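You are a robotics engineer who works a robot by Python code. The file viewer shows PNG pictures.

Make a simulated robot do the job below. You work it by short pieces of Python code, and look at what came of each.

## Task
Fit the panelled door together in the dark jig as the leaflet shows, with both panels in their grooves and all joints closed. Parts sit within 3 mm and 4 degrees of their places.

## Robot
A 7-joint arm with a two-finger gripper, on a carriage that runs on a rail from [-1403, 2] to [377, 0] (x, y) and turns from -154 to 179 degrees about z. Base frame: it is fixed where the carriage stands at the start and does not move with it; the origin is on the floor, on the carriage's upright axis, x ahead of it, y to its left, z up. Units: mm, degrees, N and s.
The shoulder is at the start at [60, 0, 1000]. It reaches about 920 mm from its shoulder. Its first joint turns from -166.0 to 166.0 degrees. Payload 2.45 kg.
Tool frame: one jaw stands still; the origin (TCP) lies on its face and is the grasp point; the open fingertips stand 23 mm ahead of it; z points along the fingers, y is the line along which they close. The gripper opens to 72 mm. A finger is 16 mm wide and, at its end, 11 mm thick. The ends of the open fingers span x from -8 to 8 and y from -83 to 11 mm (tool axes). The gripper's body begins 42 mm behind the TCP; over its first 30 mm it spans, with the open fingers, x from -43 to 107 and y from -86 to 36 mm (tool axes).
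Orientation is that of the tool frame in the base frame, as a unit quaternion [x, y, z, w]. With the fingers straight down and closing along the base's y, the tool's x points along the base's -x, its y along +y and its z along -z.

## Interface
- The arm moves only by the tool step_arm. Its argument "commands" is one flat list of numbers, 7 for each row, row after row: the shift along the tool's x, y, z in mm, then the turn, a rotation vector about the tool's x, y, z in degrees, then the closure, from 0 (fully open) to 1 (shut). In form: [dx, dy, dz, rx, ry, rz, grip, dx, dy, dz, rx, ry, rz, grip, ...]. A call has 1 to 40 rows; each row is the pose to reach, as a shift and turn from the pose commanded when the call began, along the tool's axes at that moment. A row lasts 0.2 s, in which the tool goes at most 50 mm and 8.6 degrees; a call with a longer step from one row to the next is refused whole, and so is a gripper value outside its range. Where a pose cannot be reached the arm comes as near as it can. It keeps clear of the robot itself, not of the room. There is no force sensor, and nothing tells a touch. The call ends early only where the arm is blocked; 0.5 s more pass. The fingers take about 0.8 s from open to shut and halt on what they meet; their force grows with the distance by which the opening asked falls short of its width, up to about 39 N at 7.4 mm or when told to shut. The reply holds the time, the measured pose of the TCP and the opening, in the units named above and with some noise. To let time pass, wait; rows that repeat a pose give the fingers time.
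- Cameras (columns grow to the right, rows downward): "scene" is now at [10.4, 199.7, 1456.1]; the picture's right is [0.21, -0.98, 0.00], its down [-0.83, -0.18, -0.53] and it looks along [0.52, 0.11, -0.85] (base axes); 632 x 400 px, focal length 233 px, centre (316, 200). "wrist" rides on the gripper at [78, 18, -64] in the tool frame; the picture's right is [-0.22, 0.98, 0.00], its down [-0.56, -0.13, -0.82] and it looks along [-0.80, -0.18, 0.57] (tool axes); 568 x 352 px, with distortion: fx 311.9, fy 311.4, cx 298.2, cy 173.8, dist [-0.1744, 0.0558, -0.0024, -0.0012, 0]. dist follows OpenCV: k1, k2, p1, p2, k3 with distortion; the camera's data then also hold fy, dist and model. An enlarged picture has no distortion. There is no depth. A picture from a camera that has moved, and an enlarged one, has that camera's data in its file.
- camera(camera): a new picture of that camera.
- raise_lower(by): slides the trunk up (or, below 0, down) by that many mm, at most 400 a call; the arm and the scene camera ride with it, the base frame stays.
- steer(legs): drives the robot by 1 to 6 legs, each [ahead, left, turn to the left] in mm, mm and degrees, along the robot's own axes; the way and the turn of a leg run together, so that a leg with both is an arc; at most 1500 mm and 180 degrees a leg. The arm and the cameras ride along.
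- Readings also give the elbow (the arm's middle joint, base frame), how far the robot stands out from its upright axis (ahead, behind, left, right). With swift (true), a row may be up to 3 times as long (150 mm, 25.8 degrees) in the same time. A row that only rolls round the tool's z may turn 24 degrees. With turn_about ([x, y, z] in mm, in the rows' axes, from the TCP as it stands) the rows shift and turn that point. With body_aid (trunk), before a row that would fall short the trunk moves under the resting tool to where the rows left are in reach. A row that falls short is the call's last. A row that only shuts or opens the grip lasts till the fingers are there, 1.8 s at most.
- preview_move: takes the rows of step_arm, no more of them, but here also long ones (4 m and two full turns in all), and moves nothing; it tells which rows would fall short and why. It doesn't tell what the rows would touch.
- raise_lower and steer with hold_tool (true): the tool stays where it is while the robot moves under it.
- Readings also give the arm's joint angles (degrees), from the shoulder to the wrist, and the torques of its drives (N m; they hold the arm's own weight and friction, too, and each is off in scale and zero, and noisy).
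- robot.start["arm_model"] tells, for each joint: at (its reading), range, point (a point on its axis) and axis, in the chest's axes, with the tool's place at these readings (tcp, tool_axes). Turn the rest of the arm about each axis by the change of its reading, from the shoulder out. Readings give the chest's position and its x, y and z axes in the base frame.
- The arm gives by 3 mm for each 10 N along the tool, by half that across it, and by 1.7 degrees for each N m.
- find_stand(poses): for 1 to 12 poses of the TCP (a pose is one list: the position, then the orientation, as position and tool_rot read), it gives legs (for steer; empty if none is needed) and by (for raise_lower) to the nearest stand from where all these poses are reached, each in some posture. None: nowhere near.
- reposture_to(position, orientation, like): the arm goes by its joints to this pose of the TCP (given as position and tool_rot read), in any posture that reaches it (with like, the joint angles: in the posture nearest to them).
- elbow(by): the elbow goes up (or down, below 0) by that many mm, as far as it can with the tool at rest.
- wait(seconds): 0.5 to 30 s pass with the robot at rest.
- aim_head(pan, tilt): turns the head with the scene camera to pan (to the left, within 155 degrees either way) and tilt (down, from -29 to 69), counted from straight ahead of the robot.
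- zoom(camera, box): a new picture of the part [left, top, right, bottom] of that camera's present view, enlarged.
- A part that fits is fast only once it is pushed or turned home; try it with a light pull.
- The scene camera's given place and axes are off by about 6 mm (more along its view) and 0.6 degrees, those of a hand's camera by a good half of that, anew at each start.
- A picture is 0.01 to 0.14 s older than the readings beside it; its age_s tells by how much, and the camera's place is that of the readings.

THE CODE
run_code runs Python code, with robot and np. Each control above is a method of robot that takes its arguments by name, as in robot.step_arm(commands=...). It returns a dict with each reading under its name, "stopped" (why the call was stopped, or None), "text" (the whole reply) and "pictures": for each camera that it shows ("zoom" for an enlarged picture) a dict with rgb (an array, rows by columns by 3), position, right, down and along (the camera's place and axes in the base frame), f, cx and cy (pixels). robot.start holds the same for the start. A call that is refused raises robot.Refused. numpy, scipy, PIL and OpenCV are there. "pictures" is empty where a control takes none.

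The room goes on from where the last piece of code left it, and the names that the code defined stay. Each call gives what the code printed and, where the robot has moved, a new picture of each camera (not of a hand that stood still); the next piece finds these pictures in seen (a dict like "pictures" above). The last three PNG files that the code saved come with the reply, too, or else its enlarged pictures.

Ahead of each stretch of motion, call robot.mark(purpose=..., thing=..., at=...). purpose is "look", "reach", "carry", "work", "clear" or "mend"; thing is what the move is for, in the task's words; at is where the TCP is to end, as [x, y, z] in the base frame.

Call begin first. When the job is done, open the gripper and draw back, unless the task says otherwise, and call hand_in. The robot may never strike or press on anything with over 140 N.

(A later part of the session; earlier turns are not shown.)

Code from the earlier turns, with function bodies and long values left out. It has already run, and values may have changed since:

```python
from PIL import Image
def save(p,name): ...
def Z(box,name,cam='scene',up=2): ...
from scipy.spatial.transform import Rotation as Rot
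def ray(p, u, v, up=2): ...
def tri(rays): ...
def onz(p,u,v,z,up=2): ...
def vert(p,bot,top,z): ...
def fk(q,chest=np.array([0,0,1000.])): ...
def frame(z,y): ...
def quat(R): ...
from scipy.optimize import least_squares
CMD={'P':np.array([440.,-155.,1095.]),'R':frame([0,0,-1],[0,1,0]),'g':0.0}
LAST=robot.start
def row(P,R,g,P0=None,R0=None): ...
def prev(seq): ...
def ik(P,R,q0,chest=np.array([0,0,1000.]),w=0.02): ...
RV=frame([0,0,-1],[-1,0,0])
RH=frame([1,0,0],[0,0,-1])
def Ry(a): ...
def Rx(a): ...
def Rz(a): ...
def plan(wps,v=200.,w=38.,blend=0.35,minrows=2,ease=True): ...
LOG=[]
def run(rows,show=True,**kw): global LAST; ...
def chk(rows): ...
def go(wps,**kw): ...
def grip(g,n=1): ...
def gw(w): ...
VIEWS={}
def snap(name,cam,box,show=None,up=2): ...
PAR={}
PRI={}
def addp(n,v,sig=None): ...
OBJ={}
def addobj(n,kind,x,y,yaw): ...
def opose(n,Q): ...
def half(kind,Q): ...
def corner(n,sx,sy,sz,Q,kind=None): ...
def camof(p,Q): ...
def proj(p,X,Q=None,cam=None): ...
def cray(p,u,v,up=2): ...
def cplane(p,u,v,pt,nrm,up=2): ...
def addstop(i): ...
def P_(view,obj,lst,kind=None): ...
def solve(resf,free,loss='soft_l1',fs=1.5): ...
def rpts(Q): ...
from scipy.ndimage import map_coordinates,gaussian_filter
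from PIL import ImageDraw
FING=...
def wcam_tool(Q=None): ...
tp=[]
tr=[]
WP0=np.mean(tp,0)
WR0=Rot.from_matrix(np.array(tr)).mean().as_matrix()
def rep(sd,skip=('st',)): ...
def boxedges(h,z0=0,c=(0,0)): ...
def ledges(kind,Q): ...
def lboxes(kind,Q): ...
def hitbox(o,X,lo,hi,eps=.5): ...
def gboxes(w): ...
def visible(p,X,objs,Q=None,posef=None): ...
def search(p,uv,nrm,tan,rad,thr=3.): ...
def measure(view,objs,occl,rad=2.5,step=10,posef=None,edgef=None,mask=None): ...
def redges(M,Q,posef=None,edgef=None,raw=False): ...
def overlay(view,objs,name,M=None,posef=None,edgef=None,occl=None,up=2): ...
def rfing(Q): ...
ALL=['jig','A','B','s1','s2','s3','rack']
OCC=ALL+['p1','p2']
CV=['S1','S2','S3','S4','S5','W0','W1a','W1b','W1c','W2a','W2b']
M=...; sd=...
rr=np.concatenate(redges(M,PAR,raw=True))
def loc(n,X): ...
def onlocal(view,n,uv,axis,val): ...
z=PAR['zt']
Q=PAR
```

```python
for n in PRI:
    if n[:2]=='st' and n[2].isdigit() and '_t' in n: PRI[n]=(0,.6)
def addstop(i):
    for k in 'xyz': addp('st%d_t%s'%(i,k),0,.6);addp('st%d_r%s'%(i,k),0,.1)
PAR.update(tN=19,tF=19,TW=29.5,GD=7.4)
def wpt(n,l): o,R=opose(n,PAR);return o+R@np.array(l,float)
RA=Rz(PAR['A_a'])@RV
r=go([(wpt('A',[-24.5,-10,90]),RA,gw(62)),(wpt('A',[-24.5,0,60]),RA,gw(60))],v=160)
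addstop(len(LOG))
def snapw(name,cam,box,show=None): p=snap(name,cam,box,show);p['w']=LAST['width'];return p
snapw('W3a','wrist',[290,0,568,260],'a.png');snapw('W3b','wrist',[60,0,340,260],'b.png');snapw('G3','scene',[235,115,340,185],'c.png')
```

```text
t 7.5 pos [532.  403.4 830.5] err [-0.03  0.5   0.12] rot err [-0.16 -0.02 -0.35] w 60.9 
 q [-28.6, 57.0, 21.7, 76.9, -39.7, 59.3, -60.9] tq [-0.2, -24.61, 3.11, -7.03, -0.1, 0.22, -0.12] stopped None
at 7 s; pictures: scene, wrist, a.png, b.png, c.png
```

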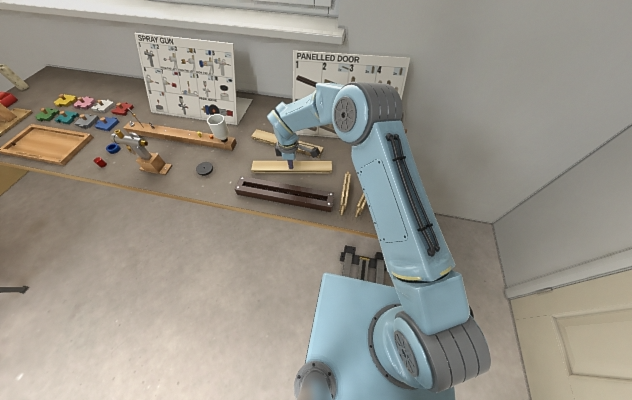

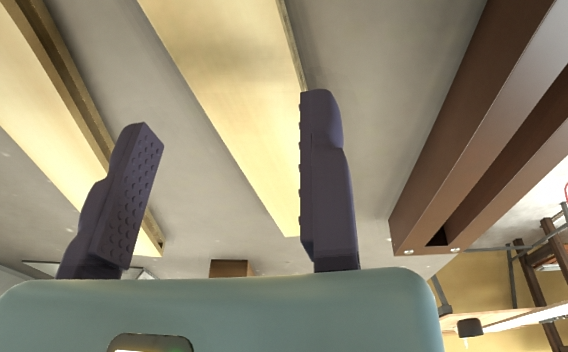

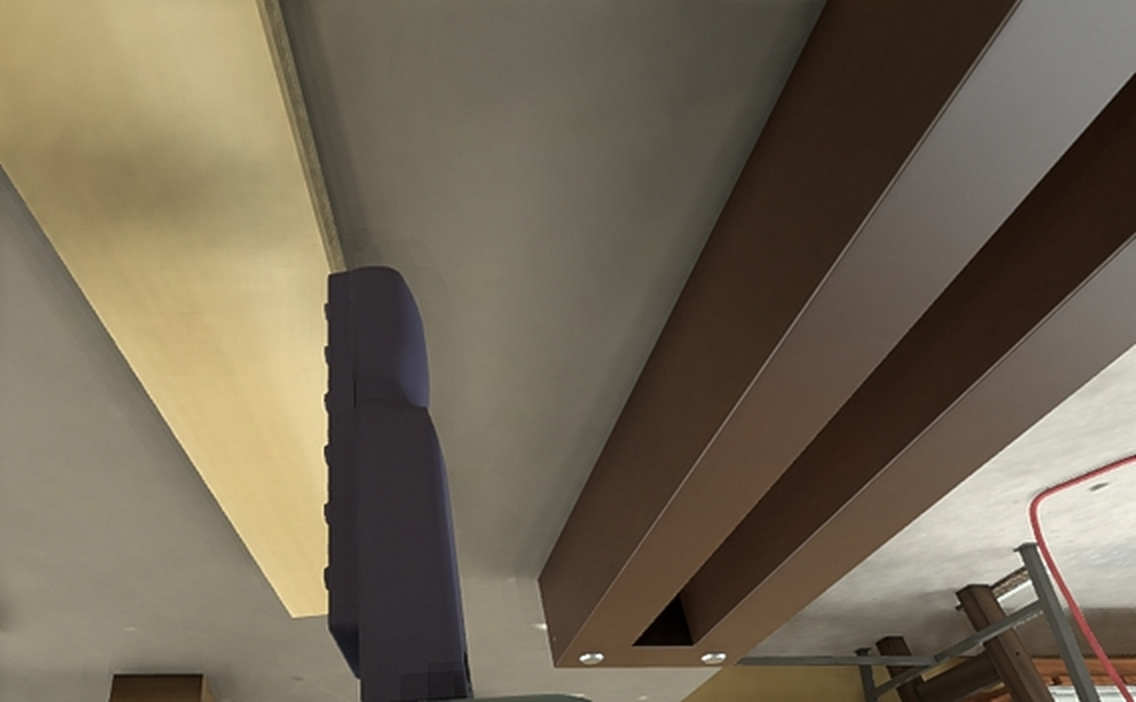

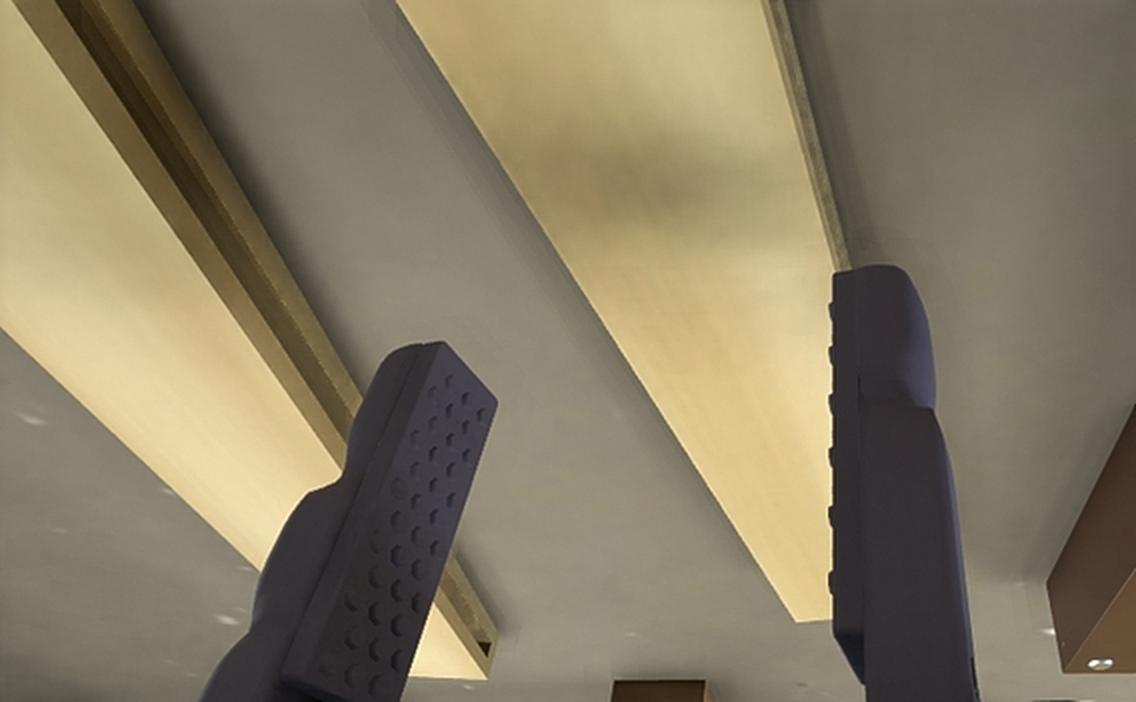

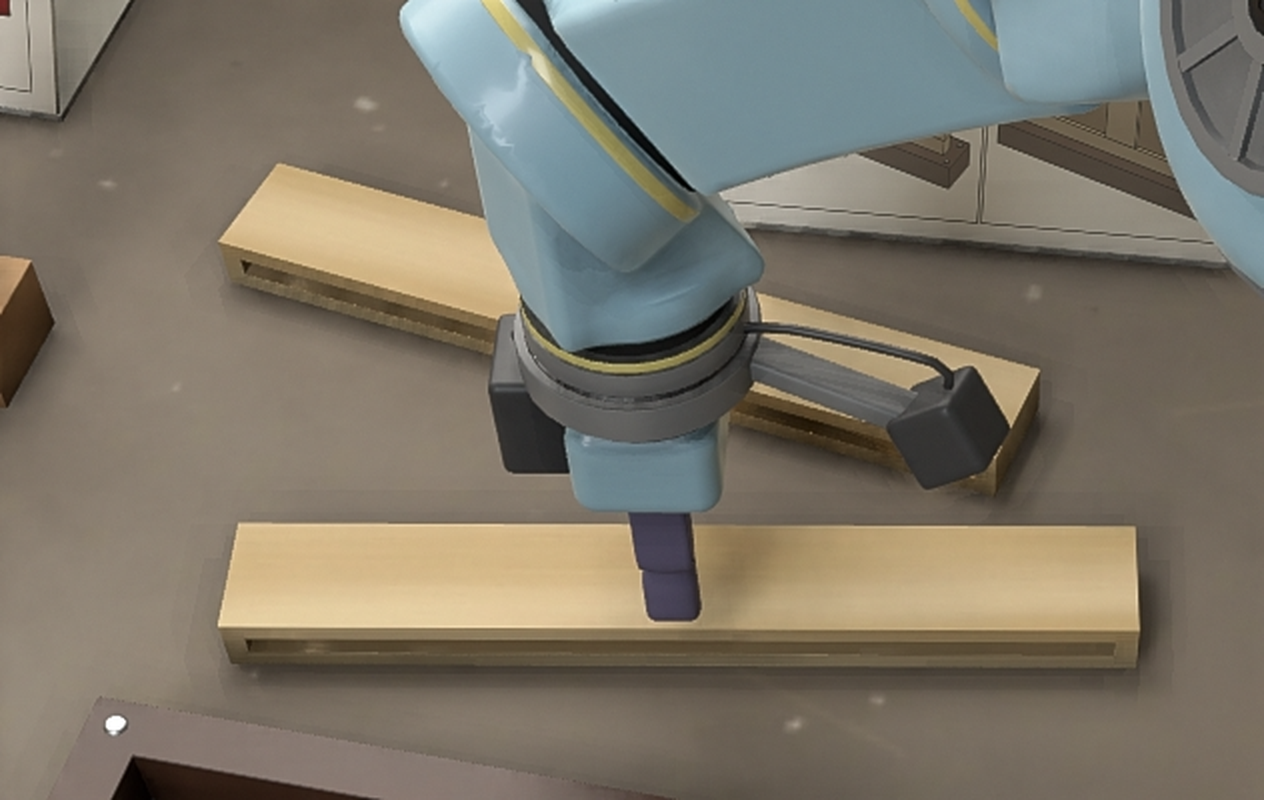

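```python
FING+=[('W3b',(8,-60.9,23),(444,340)),('W3b',(-8,-60.9,23),(498,402)),('W3b',(8,0,23),(833,273))]
TIPS=[('G2',(643,557)),('G3',(673,620))]
addp('tipy',7.5,1.5)
def truetool(p,Q):
    k0='st%d_'%p['stop']
    if k0+'tx' not in Q: return p['P'],p['R']
    return p['P']+np.array([Q[k0+'t'+k] for k in 'xyz']),Rot.from_rotvec(np.radians([Q[k0+'r'+k] for k in 'xyz'])).as_matrix()@p['R']
def rtips(Q):
    o=[]
    for v,uv in TIPS:
        p=VIEWS[v];P,R=truetool(p,Q);o.append((proj(p,P+R@[0,Q['tipy'],22.5],Q)[0]-np.array(uv)/2)/1.2)
    return np.concatenate(o)
CV+=['W3a','W3b']
overlay('W3a',OCC,'a.png')
for rad in (7,3,2.5):
    M=sum([measure(v,ALL,OCC,rad=rad if v[:2]=='W3' else 2.5) for v in CV],[])
    sd,so=solve(lambda Q:np.r_[redges(M,Q),rfing(Q),rtips(Q)],list(PAR))
rep(sd);print(rfing(PAR),rtips(PAR));print({k:round(v,2) for k,v in PAR.items() if k[:2]=='st' and k[2].isdigit()})
overlay('W3b',OCC,'b.png',M)
P,R=truetool(VIEWS['W3a'],PAR);print('tcp in A',loc('A',P))
```

```text
scene_tx 0.30(1.07), scene_rx 0.67(0.03), scene_ty 4.28(0.70), scene_ry 0.05(0.07), scene_tz -3.34(1.33), scene_rz -0.04(0.09), wrist_tx -1.20(0.47), wrist_rx -0.13(0.06), wrist_ty -1.89(0.35), wrist_ry 0.06(0.09), wrist_tz 5.12(0.70), wrist_rz -0.27(0.08), zt 770.05(0.98), Wj 59.56(0.14), Lj 339.37(0.77), Hj 33.32(0.10), Ws 19.92(0.07), Ls 300.80(0.69), RL 299.50(0.68), RW 44.94(0.11), T 18.76(0.05), SL 129.99(0.29), SW 44.14(0.12), KW 89.56(0.25), KL 119.56(0.26), KH 29.44(0.12), jig_x 427.65(0.59), jig_y 399.89(0.83), jig_a -0.09(0.10), A_x 555.75(0.66), A_y 408.82(0.92), A_a 11.86(0.11), B_x 673.45(0.83), B_y 463.35(1.12), B_a -8.60(0.11), s1_x 472.82(0.56), s1_y 195.41(0.55), s1_a 1.28(0.11), s2_x 473.80(0.61), s2_y 123.46(0.51), s2_a -15.28(0.11), s3_x 469.52(0.66), s3_y 63.95(0.51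), s3_a -0.52(0.11), rack_x 647.00(0.90), rack_y 74.93(0.59), rack_a -0.00(0.11), tipy 9.86(0.86)
[ 0.18 -0.45  0.78  0.49 -1.25 -0.16 -0.32 -0.33  1.06  0.98 -1.13 -0.09  0.3  -0.32  1.1   0.24 -1.19 -0.07] [-0.1  -0.02  1.37 -0.67]
{'st0_tx': np.float64(0.43), 'st0_rx': np.float64(0.03), 'st0_ty': np.float64(-0.17), 'st0_ry': np.float64(-0.02), 'st0_tz': np.float64(0.1), 'st0_rz': np.float64(-0.03), 'st1_tx': np.float64(-0.43), 'st1_rx': np.float64(0.08), 'st1_ty': np.float64(1.08), 'st1_ry': np.float64(-0.05), 'st1_tz': np.float64(0.68), 'st1_rz': np.float64(0.05), 'st2_tx': np.float64(-0.23), 'st2_rx': np.float64(-0.09), 'st2_ty': np.float64(0.19), 'st2_ry': np.float64(-0.03), 'st2_tz': np.float64(-0.49), 'st2_rz': np.float64(-0.01), 'st3_tx': np.float64(0.28), 'st3_rx': np.float64(-0.0), 'st3_ty': np.float64(-1.08), 'st3_ry': np.float64(-0.03), 'st3_tz': np.float64(-0.23), 'st3_rz': np.float64(-0.02)}
tcp in A [-24.3   -1.55  60.22]
at 7 s; pictures: a.png, b.png
```

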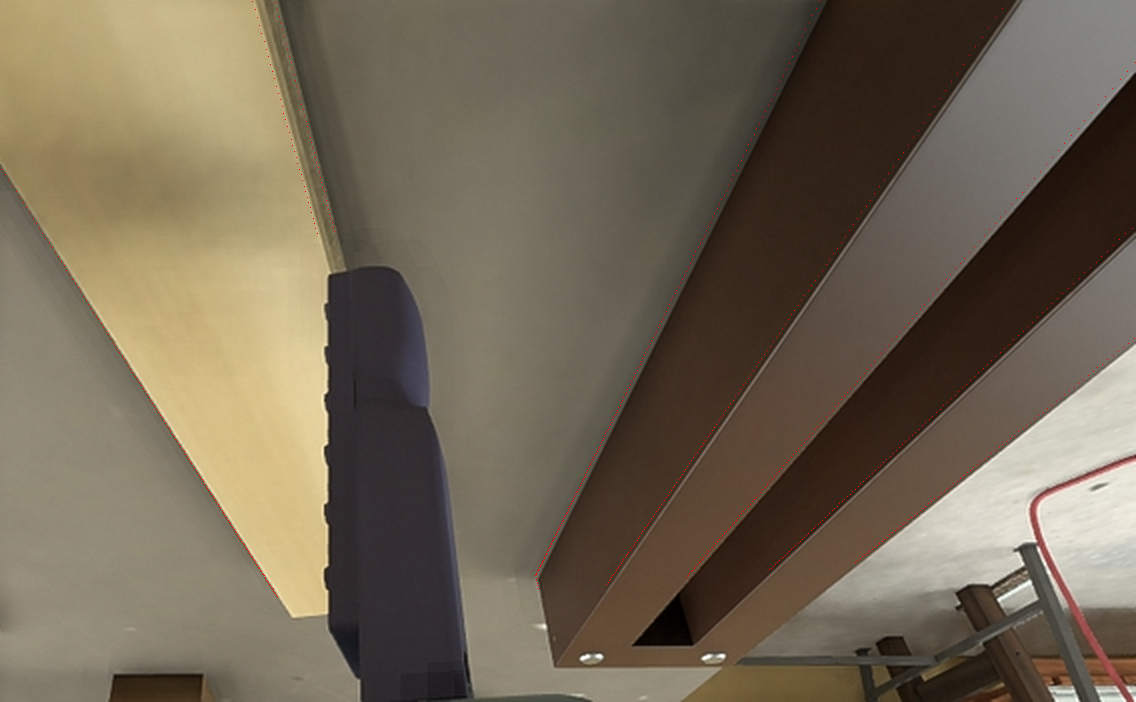

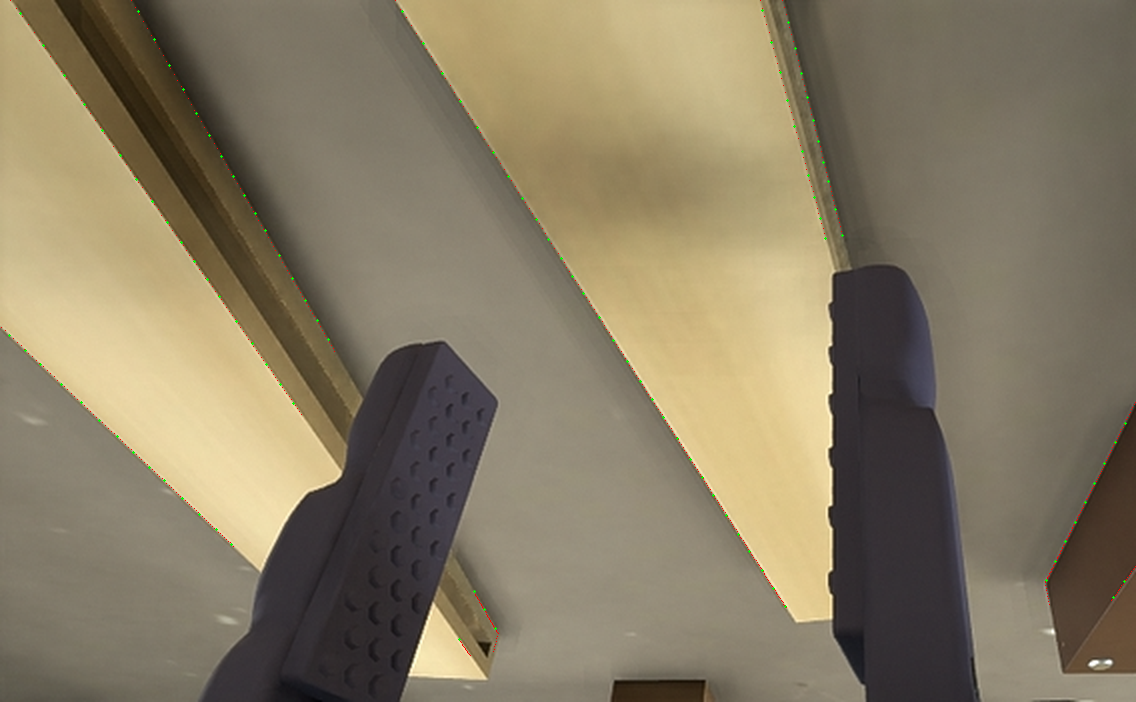

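```python
RA=Rz(PAR['A_a']+.15)@RV
r=go([(wpt('A',[-23.8,0,25.8]),RA,gw(56))],v=90)
r=grip(1.0)
snapw('W4b','wrist',[100,0,400,260],'a.png');snapw('G4','scene',[235,115,340,185],'b.png')
```

```text
t 8.7 pos [532.9 403.5 796.7] err [ 0.45 -0.43  0.85] rot err [-0.18  0.14  0.17] w 56.1 
 q [-29.0, 60.4, 21.1, 76.4, -39.9, 56.1, -59.8] tq [0.26, -25.38, 2.81, -6.52, -0.12, 0.15, -0.12] stopped None
t 9.7 pos [533.  403.4 796.8] err [ 0.55 -0.53  0.95] rot err [-0.25  0.06  0.01] w 44.3 
 q [-29.0, 60.3, 21.1, 76.5, -39.9, 55.9, -59.7] tq [-0.75, -25.58, 2.29, -6.25, -0.22, 0.24, -0.15] stopped None
at 10 s; pictures: scene, wrist, a.png, b.png
```

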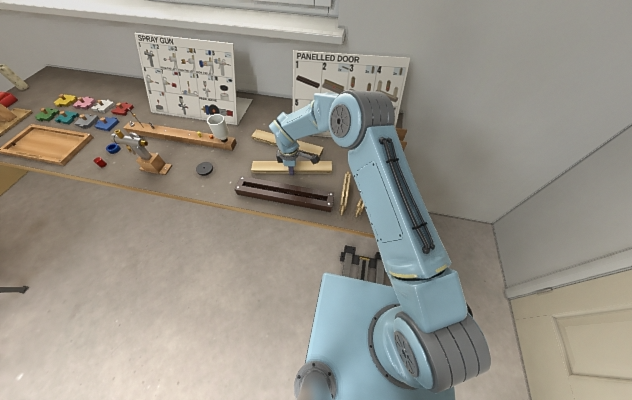

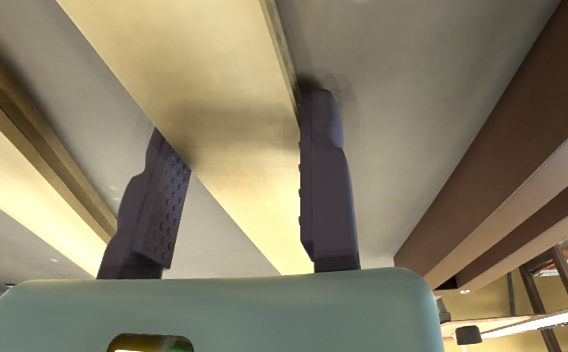

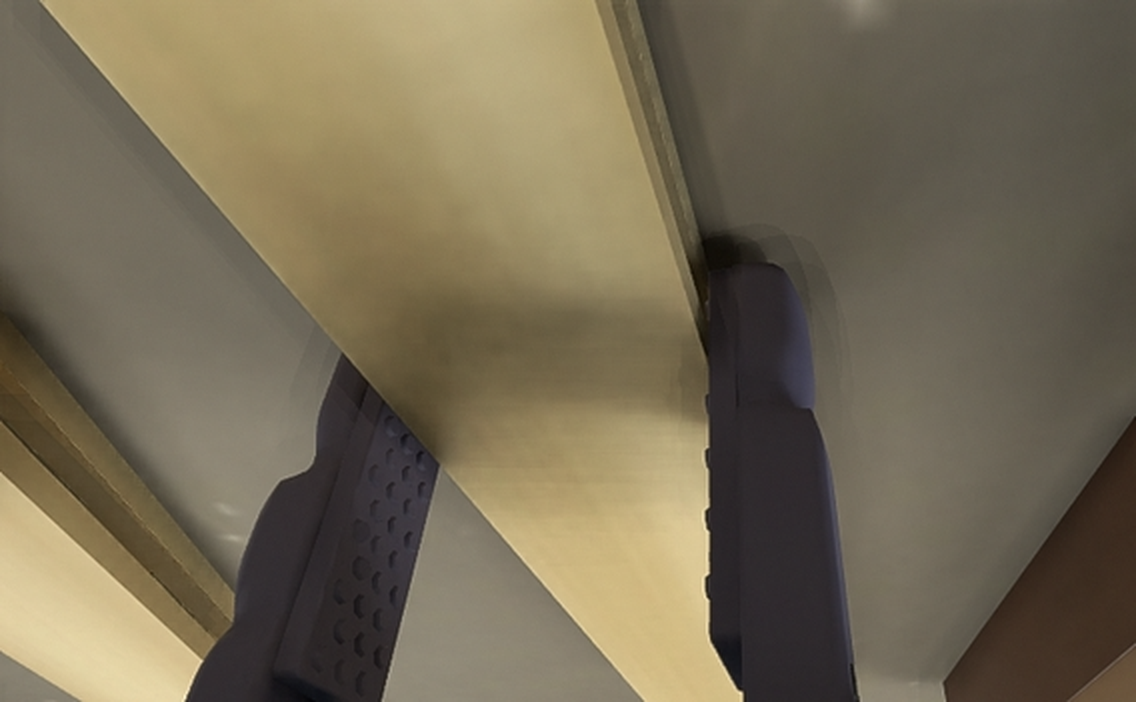

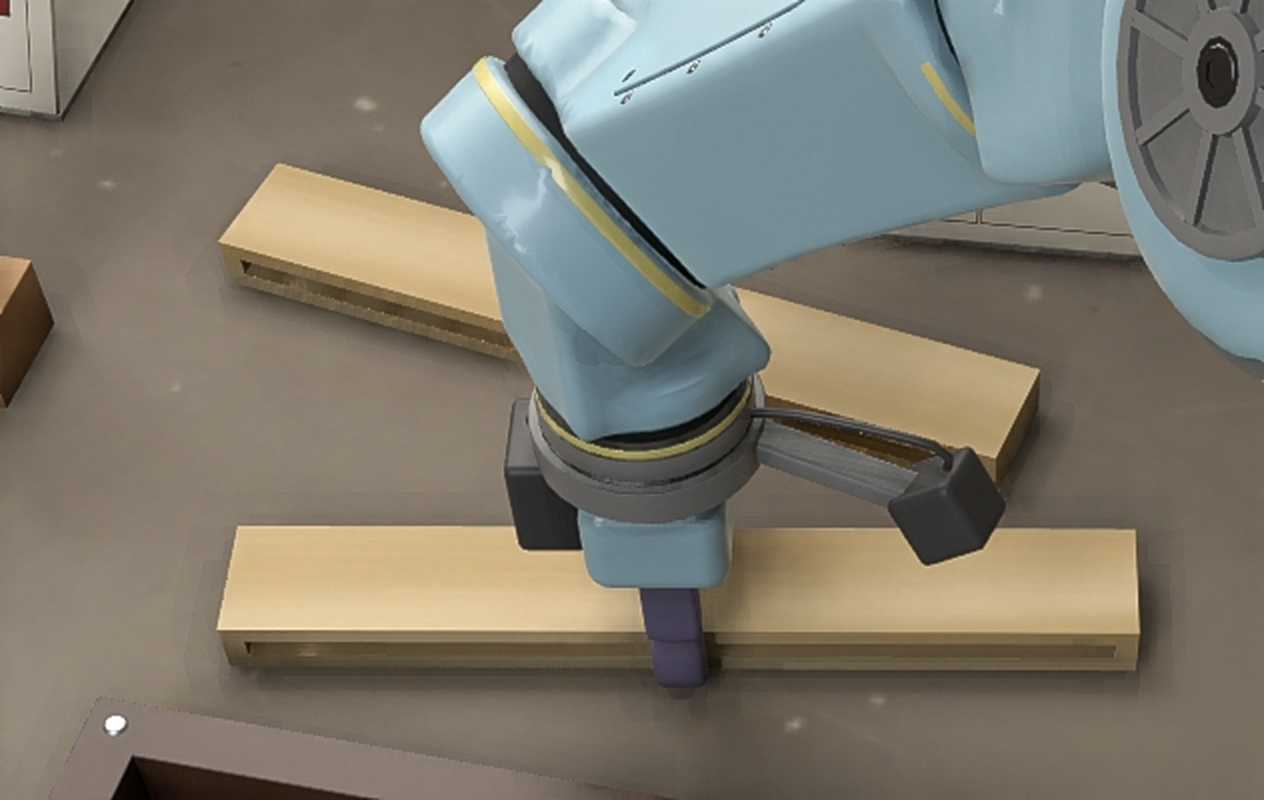

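```python
robot.mark(purpose='carry',thing='bottom rail',at=[379,400,830])
P0=CMD['P'].copy()
tgt=np.array([379.0,399.9,770+33.3+26.2])
r=go([(P0+[-3,0,58],RA,1,130),(tgt+[4,0,24],RV,1,170),(tgt+[0,0,6],RV,1,70),(tgt,RV,1,25)],blend=.25)
snapw('W5b','wrist',[100,0,400,260],'a.png');snapw('G5','scene',[225,150,340,225],'b.png')
```

```text
t 12.4 pos [378.  399.5 830.6] err [-1.  -0.4  1.1] rot err [-0.08 -0.08  0.  ] w 44.3 
 q [-38.8, 45.1, 18.0, 104.6, -33.7, 39.4, -28.5] tq [-0.78, -21.14, 1.98, -4.92, -0.13, 0.26, -0.05] stopped None
at 12 s; pictures: scene, wrist, a.png, b.png
```

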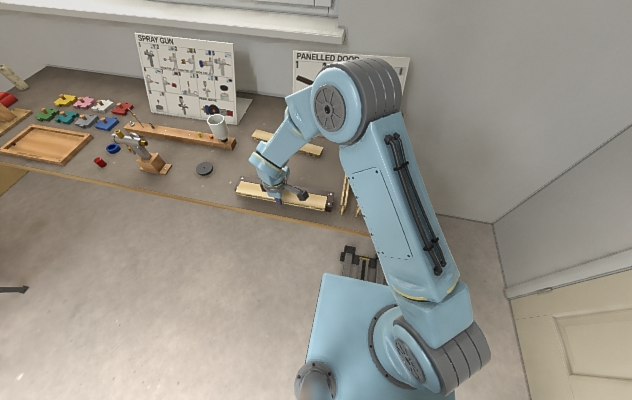

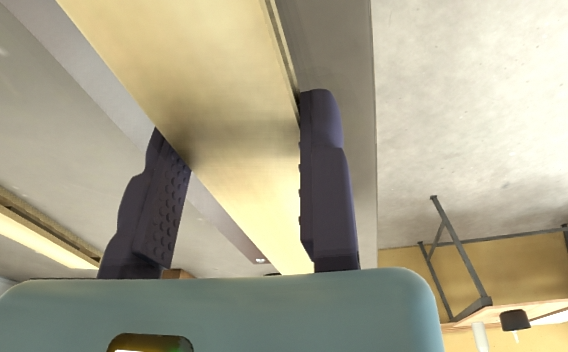

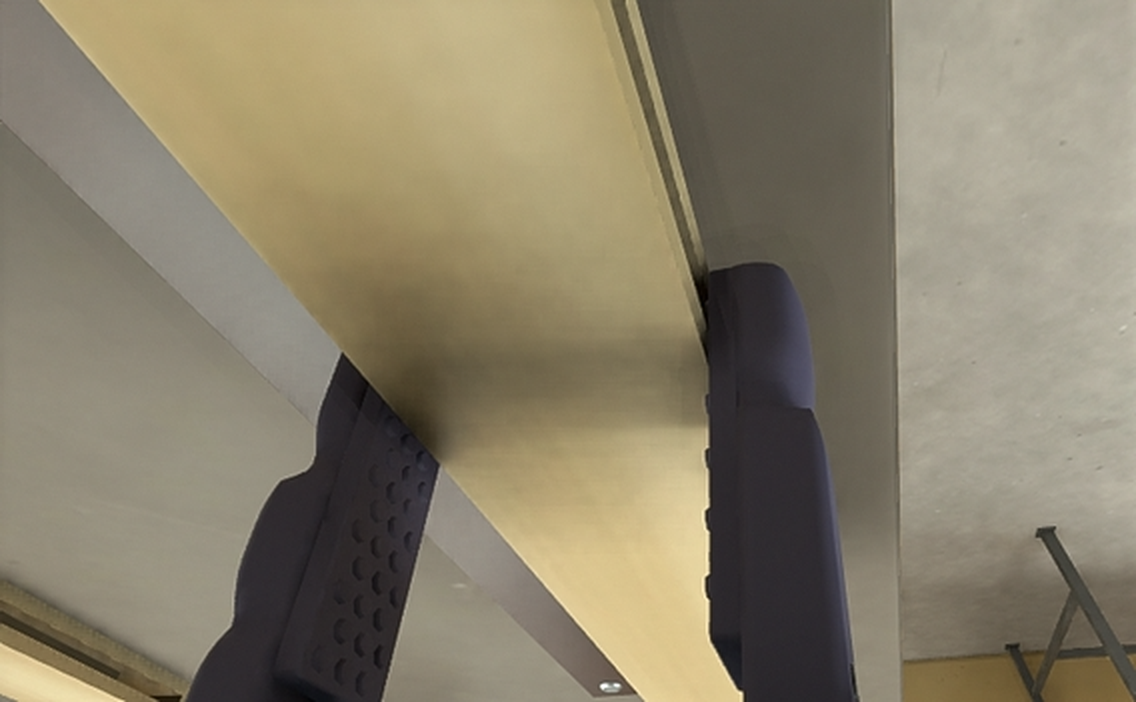

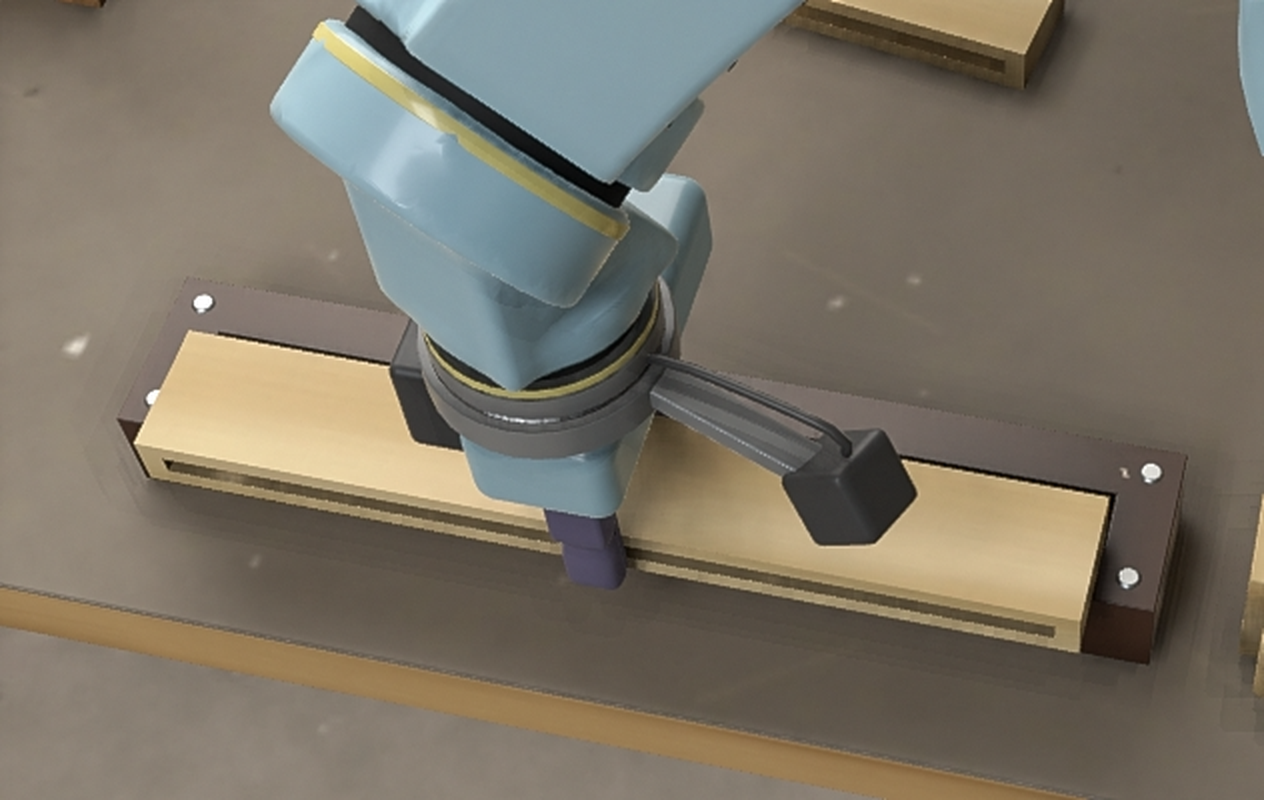

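```python
BASE={}
_opose0=opose
def opose(n,Q):
    if n in BASE:
        R=Rot.from_rotvec(np.radians([Q[n+'_rx'],Q[n+'_ry'],Q[n+'_rz']])).as_matrix()@BASE[n]
        c=np.array([Q[n+'_x'],Q[n+'_y'],Q[n+'_z']])   # centre of the box
        return c-R[:,2]*half(OBJ[n],Q)[2]/2,R
    return _opose0(n,Q)
def body(n,kind,c,R,sp=2.,sr=1.):
    OBJ[n]=kind;BASE[n]=np.array(R);sp=np.broadcast_to(sp,3);sr=np.broadcast_to(sr,3)
    for i,k in enumerate('xyz'): addp(n+'_'+k,c[i],sp[i]);addp(n+'_r'+k,0,sr[i])
    return [n+'_'+k for k in 'xyz']+[n+'_r'+k for k in 'xyz']
def cen(n): return np.array([PAR[n+'_'+k] for k in 'xyz'])
def stopp(i): return ['st%d_%s%s'%(i,a,k) for a in 'tr' for k in 'xyz']
def fit(views,objs,occl,free,rads=(5,2.5,2),extra=None,quiet=False,**kw):
    for rad in rads:
        M=sum([measure(v,objs,occl,rad=rad,**kw) for v in views],[])
        sd,so=solve(lambda Q:np.r_[redges(M,Q,edgef=kw.get('edgef')),extra(Q) if extra else []],free,loss='cauchy',fs=2.)
    rr=np.concatenate(redges(M,PAR,raw=True,edgef=kw.get('edgef')))
    if not quiet: print(', '.join('%s %.2f(%.2f)'%(n,PAR[n],sd[n]) for n in free),'| n',len(rr),'med %.2f'%np.median(abs(rr)))
    return M
i=len(LOG);addstop(i)
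fr=body('A1','rail',[400.5,399.5,812.6],np.eye(3),[2,2,.5],[.3,.3,1])
M=fit(['G5','W5b'],['A1','jig'],['A1','jig'],fr+stopp(i))
overlay('G5',['A1','jig'],'a.png',M)
print('jig front',wpt('jig',[-PAR['Wj']/2,0,PAR['Hj']]))
```

```text
A1_x 400.86(0.20), A1_y 399.88(0.08), A1_z 813.31(0.28), A1_rx -0.02(0.10), A1_ry -0.13(0.15), A1_rz -0.18(0.06), st6_tx 0.47(0.21), st6_ty 0.00(0.60), st6_tz 0.46(0.33), st6_rx 0.04(0.08), st6_ry -0.10(0.11), st6_rz -0.07(0.08) | n 207 med 0.13
jig front [397.87 399.94 803.37]
at 12 s; pictures: a.png
```

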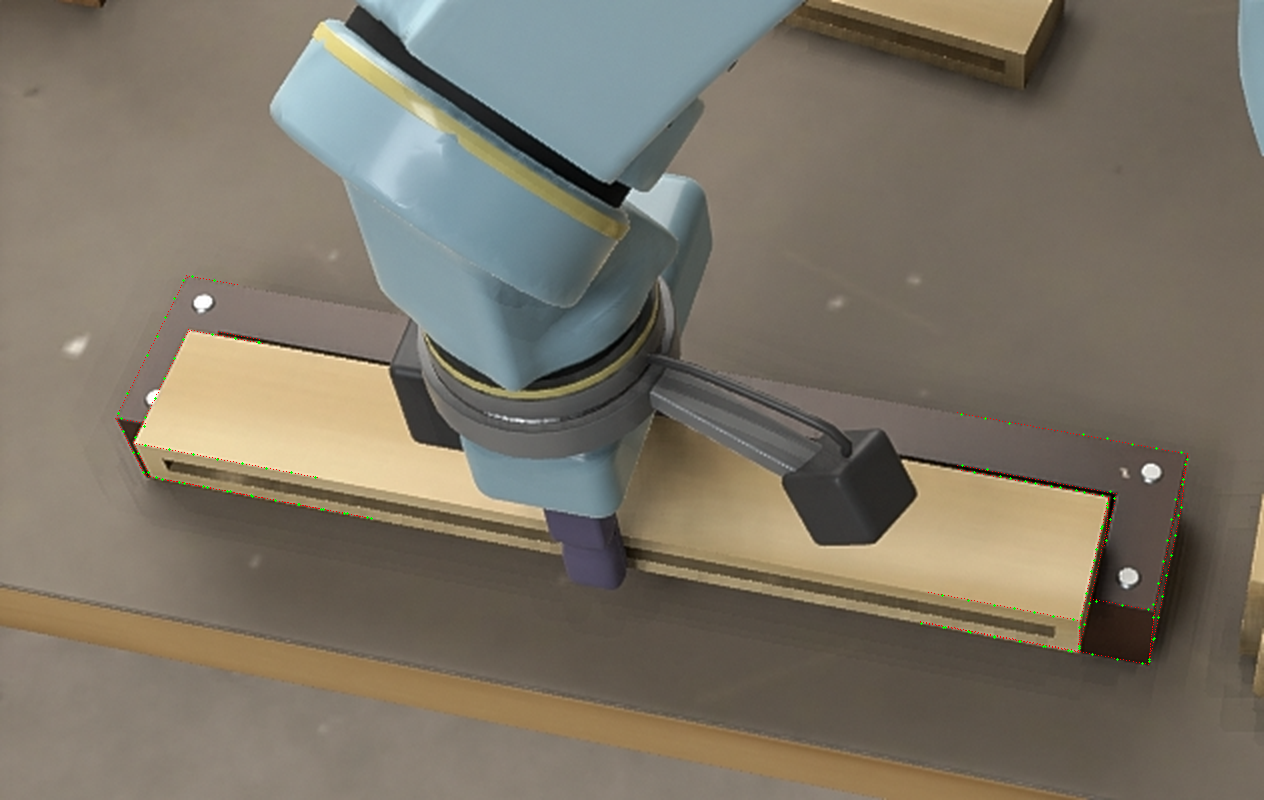

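```python
P0=CMD['P']+[1,0,-.6]
run([(P0,RV,1)]*2+[(P0,RV,gw(54))])
robot.mark(purpose='reach',thing='bottom rail',at=[372,400,803])
r=go([(P0+[-3,0,10],RV,gw(54),60),(P0+[-6,0,28],Ry(-8)@RV,gw(52),100),([348,400,832],Ry(-48)@RV,gw(44)),([343,400,800],RH,gw(36))],blend=.25,w=35)
addstop(len(LOG))
snapw('W6a','wrist',[100,0,460,280],'a.png');snapw('G6','scene',[225,160,340,235],'b.png')
```

```text
t 13.2 pos [380.7 400.1 829.4] err [0.7 0.2 0.5] rot err [-0.08 -0.08 -0.16] w 54.4 
 q [-38.8, 45.3, 18.0, 104.4, -33.7, 39.5, -28.6] tq [0.55, -21.54, 2.28, -5.05, -0.08, 0.04, -0.1] stopped None
t 18.0 pos [343.6 401.1 799.6] err [ 0.6  1.1 -0.4] rot err [-0.23 -0.23  0.  ] w 36.5 
 q [-104.3, 75.7, -34.5, 115.4, -107.9, 66.3, 78.4] tq [0.05, -20.59, -6.25, 0.35, 0.19, 1.36, -0.14] stopped None
at 18 s; pictures: scene, wrist, a.png, b.png
```

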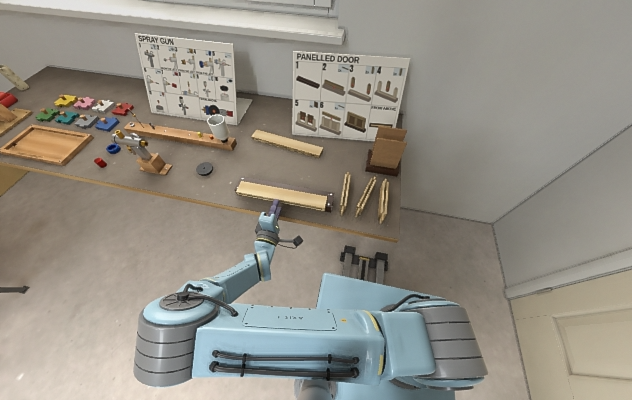

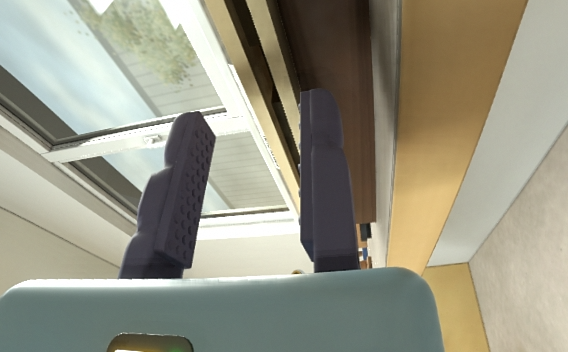

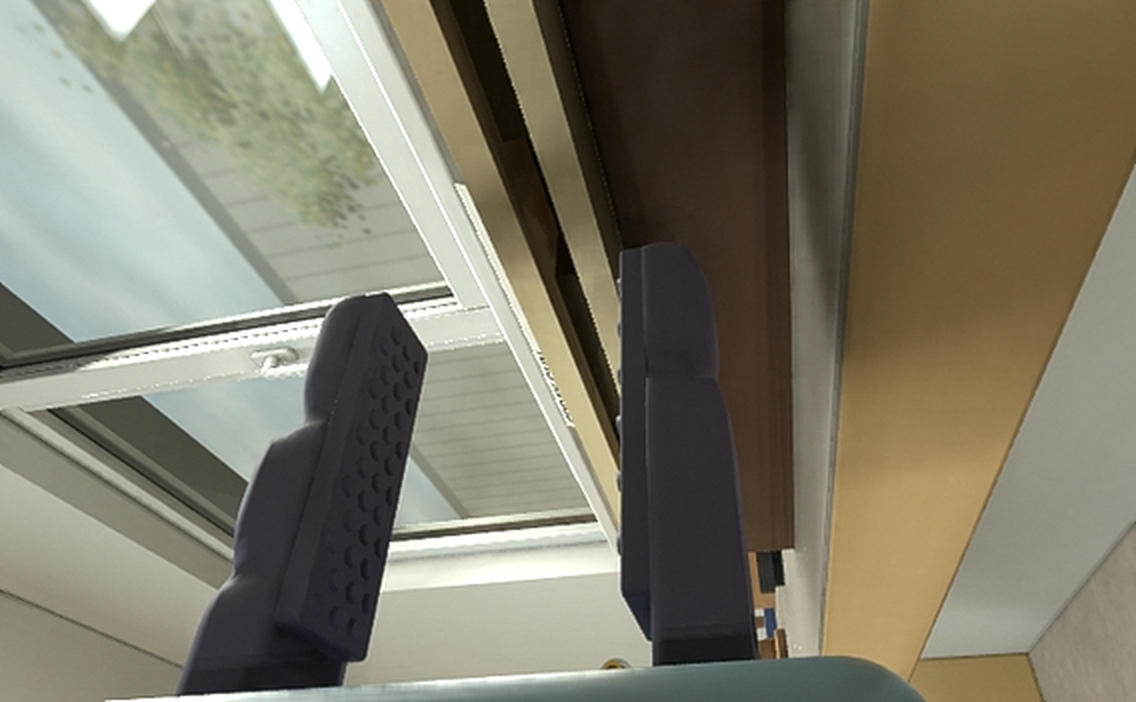

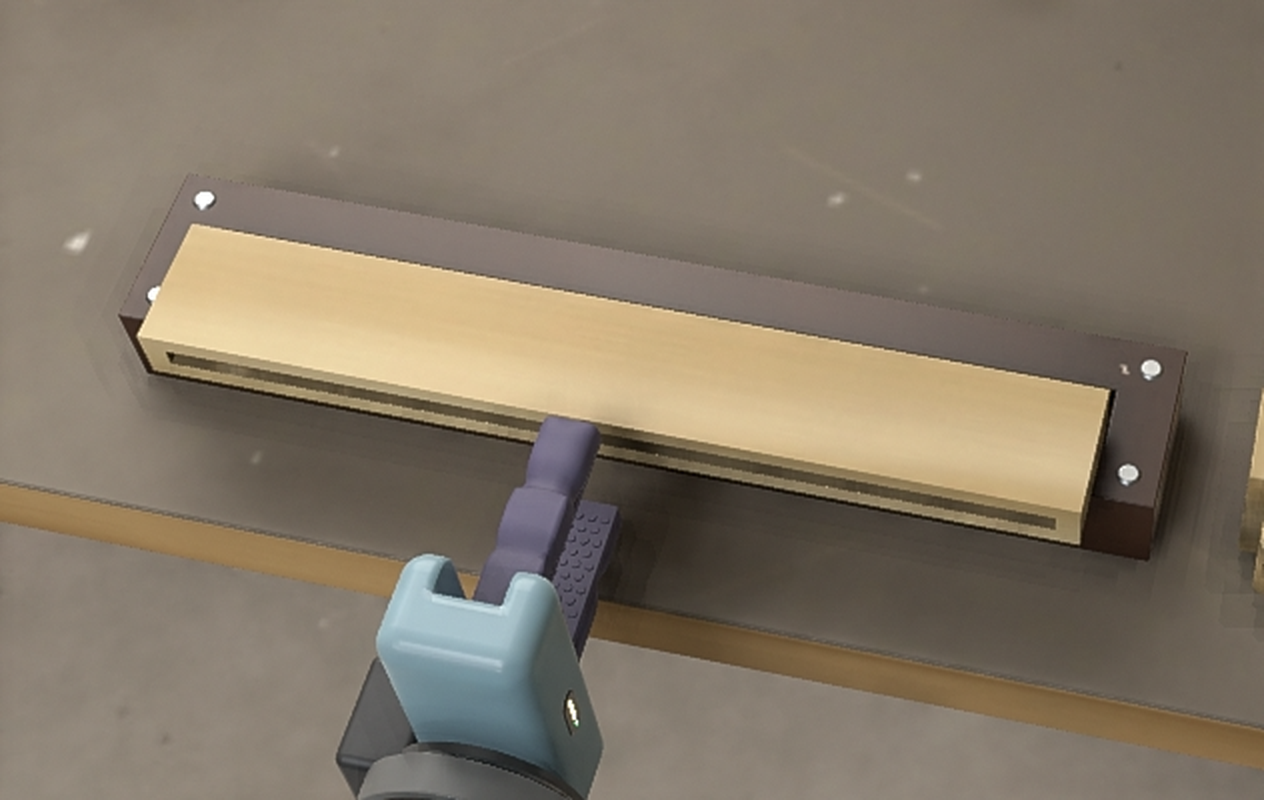

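```python
i=len(LOG)
fr=body('A1','rail',[402,400,812.6],np.eye(3),[2,2,.2],[.1,.1,1])
M=fit(['G6','W6a'],['A1','jig'],['A1','jig'],fr+stopp(i))
overlay('W6a',['A1','jig'],'a.png',M)
P,R=truetool(VIEWS['W6a'],PAR);print(P,CMD['P'])
print('tip corner seen by scene',proj(VIEWS['G6'],P+R@[8,0,23])*2,(620,506))
print('mortise',[onlocal('W6a','A1',q,2,12.9) for q in [(503,143),(560,278)]])
snapw('W6b','wrist',[215,0,330,150],'b.png')
```

```text
A1_x 404.71(0.15), A1_y 400.74(0.09), A1_z 809.10(0.22), A1_rx 1.17(0.08), A1_ry -0.04(0.10), A1_rz 0.58(0.06), st8_tx 8.57(0.62), st8_ty -0.02(0.60), st8_tz -3.05(0.15), st8_rx 0.00(0.07), st8_ry 0.05(0.11), st8_rz 0.01(0.10) | n 327 med 0.31
[352.17 401.08 796.55] [343. 400. 800.]
tip corner seen by scene [[626.29 483.88]] (620, 506)
mortise [array([-18.57, -21.02,  12.9 ]), array([-12.89,  10.46,  12.9 ])]
at 18 s; pictures: a.png, b.png
```

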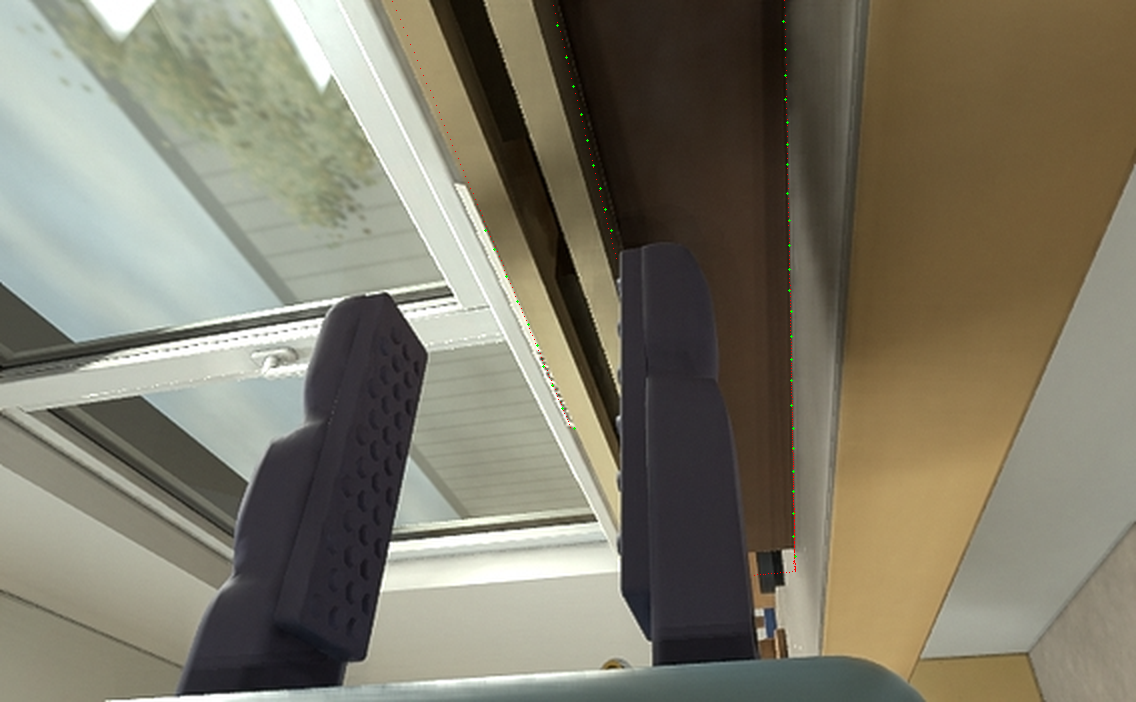

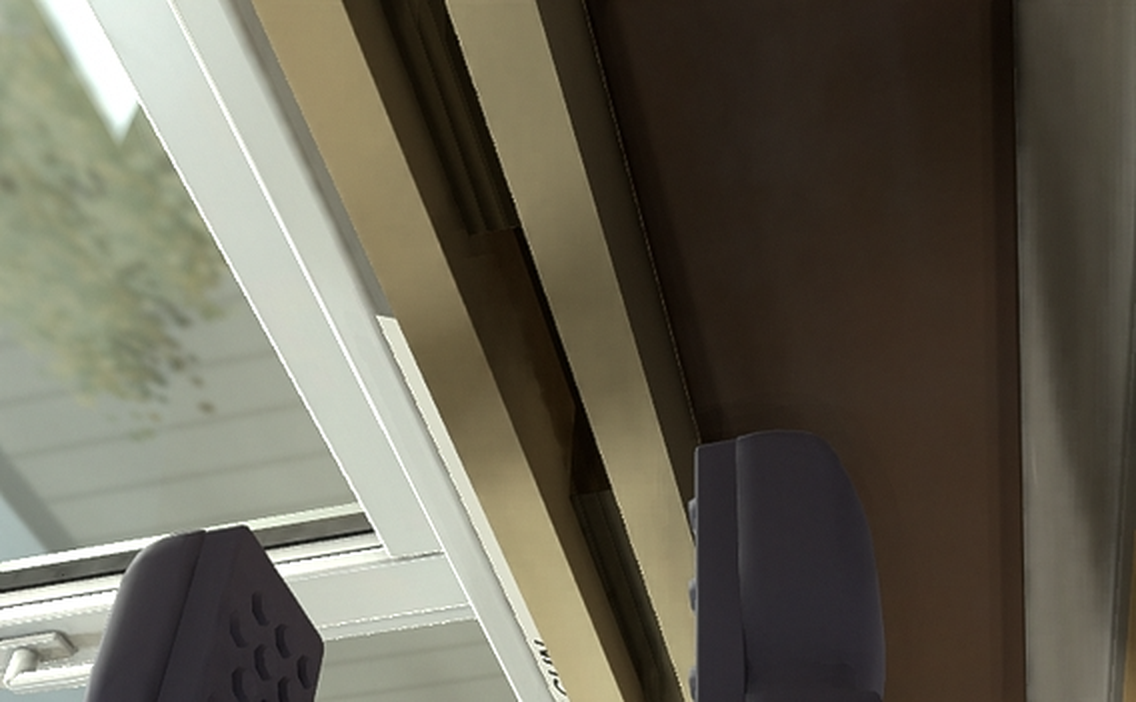

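```python
def solve(resf,free,loss='soft_l1',fs=1.5):
    def F(x):
        Q=dict(PAR);Q.update(zip(free,x));r=resf(Q);z=(r/fs)**2
        r=np.sign(r)*fs*np.sqrt(np.log1p(z) if loss=='cauchy' else 2*(np.sqrt(1+z)-1) if loss=='soft_l1' else z)
        return np.r_[r,[(Q[n]-PRI[n][0])/PRI[n][1] for n in free if n in PRI]]
    so=least_squares(F,[PAR[n] for n in free],x_scale='jac',max_nfev=40,diff_step=None)
    PAR.update(zip(free,map(float,so.x)));J=so.jac;sd=np.sqrt(np.diag(np.linalg.pinv(J.T@J)))
    return dict(zip(free,sd)),so
addstop(i);fr=body('A1','rail',[402,400,812.7],np.eye(3),[2,2,.2],[.1,.1,1])
M=fit(['G6'],['A1'],['A1','jig'],fr)
overlay('W6a',['A1','jig'],'a.png');overlay('G6',['A1','jig'],'b.png')
xf=cen('A1')[0]-22.3
print('rail face',[cplane('W6a',*q,[xf,0,0],[1,0,0]) for q in [(382,0),(470,195),(614,535),(431,0),(486,0),(532,0),(618,290)]])
print('jig face',[cplane('W6a',*q,[397.9,0,0],[1,0,0]) for q in [(557,0),(622,245),(786,20),(793,548)]])
print('table edge',[cplane('W6a',*q,[0,0,770],[0,0,1]) for q in [(866,0),(822,650)]])
P,R=truetool(VIEWS['W6a'],PAR);print(proj(VIEWS['G6'],[P+R@[8,0,23],P+R@[0,-36.5-9.8,22.5]])*2,(620,506),(573,419))
```

```text
A1_x 402.54(0.13), A1_y 400.17(0.07), A1_z 812.73(0.18), A1_rx 0.06(0.07), A1_ry 0.01(0.10), A1_rz -0.08(0.05) | n 131 med 0.10
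rail face [array([380.24, 358.83, 824.34]), array([380.24, 388.52, 824.37]), array([380.24, 509.91, 827.25]), array([380.24, 360.14, 818.23]), array([380.24, 361.61, 811.38]), array([380.24, 362.83, 805.66]), array([380.24, 413.53, 805.36])]
jig face [array([397.9 , 370.61, 805.62]), array([397.9 , 417.88, 805.55]), array([397.9 , 380.68, 772.08]), array([397.9 , 566.89, 772.94])]
table edge [array([354.41, 359.1 , 770.  ]), array([353.59, 546.3 , 770.  ])]
[[617.04 501.88]
 [569.83 417.71]] (620, 506) (573, 419)
at 18 s; pictures: a.png, b.png
```

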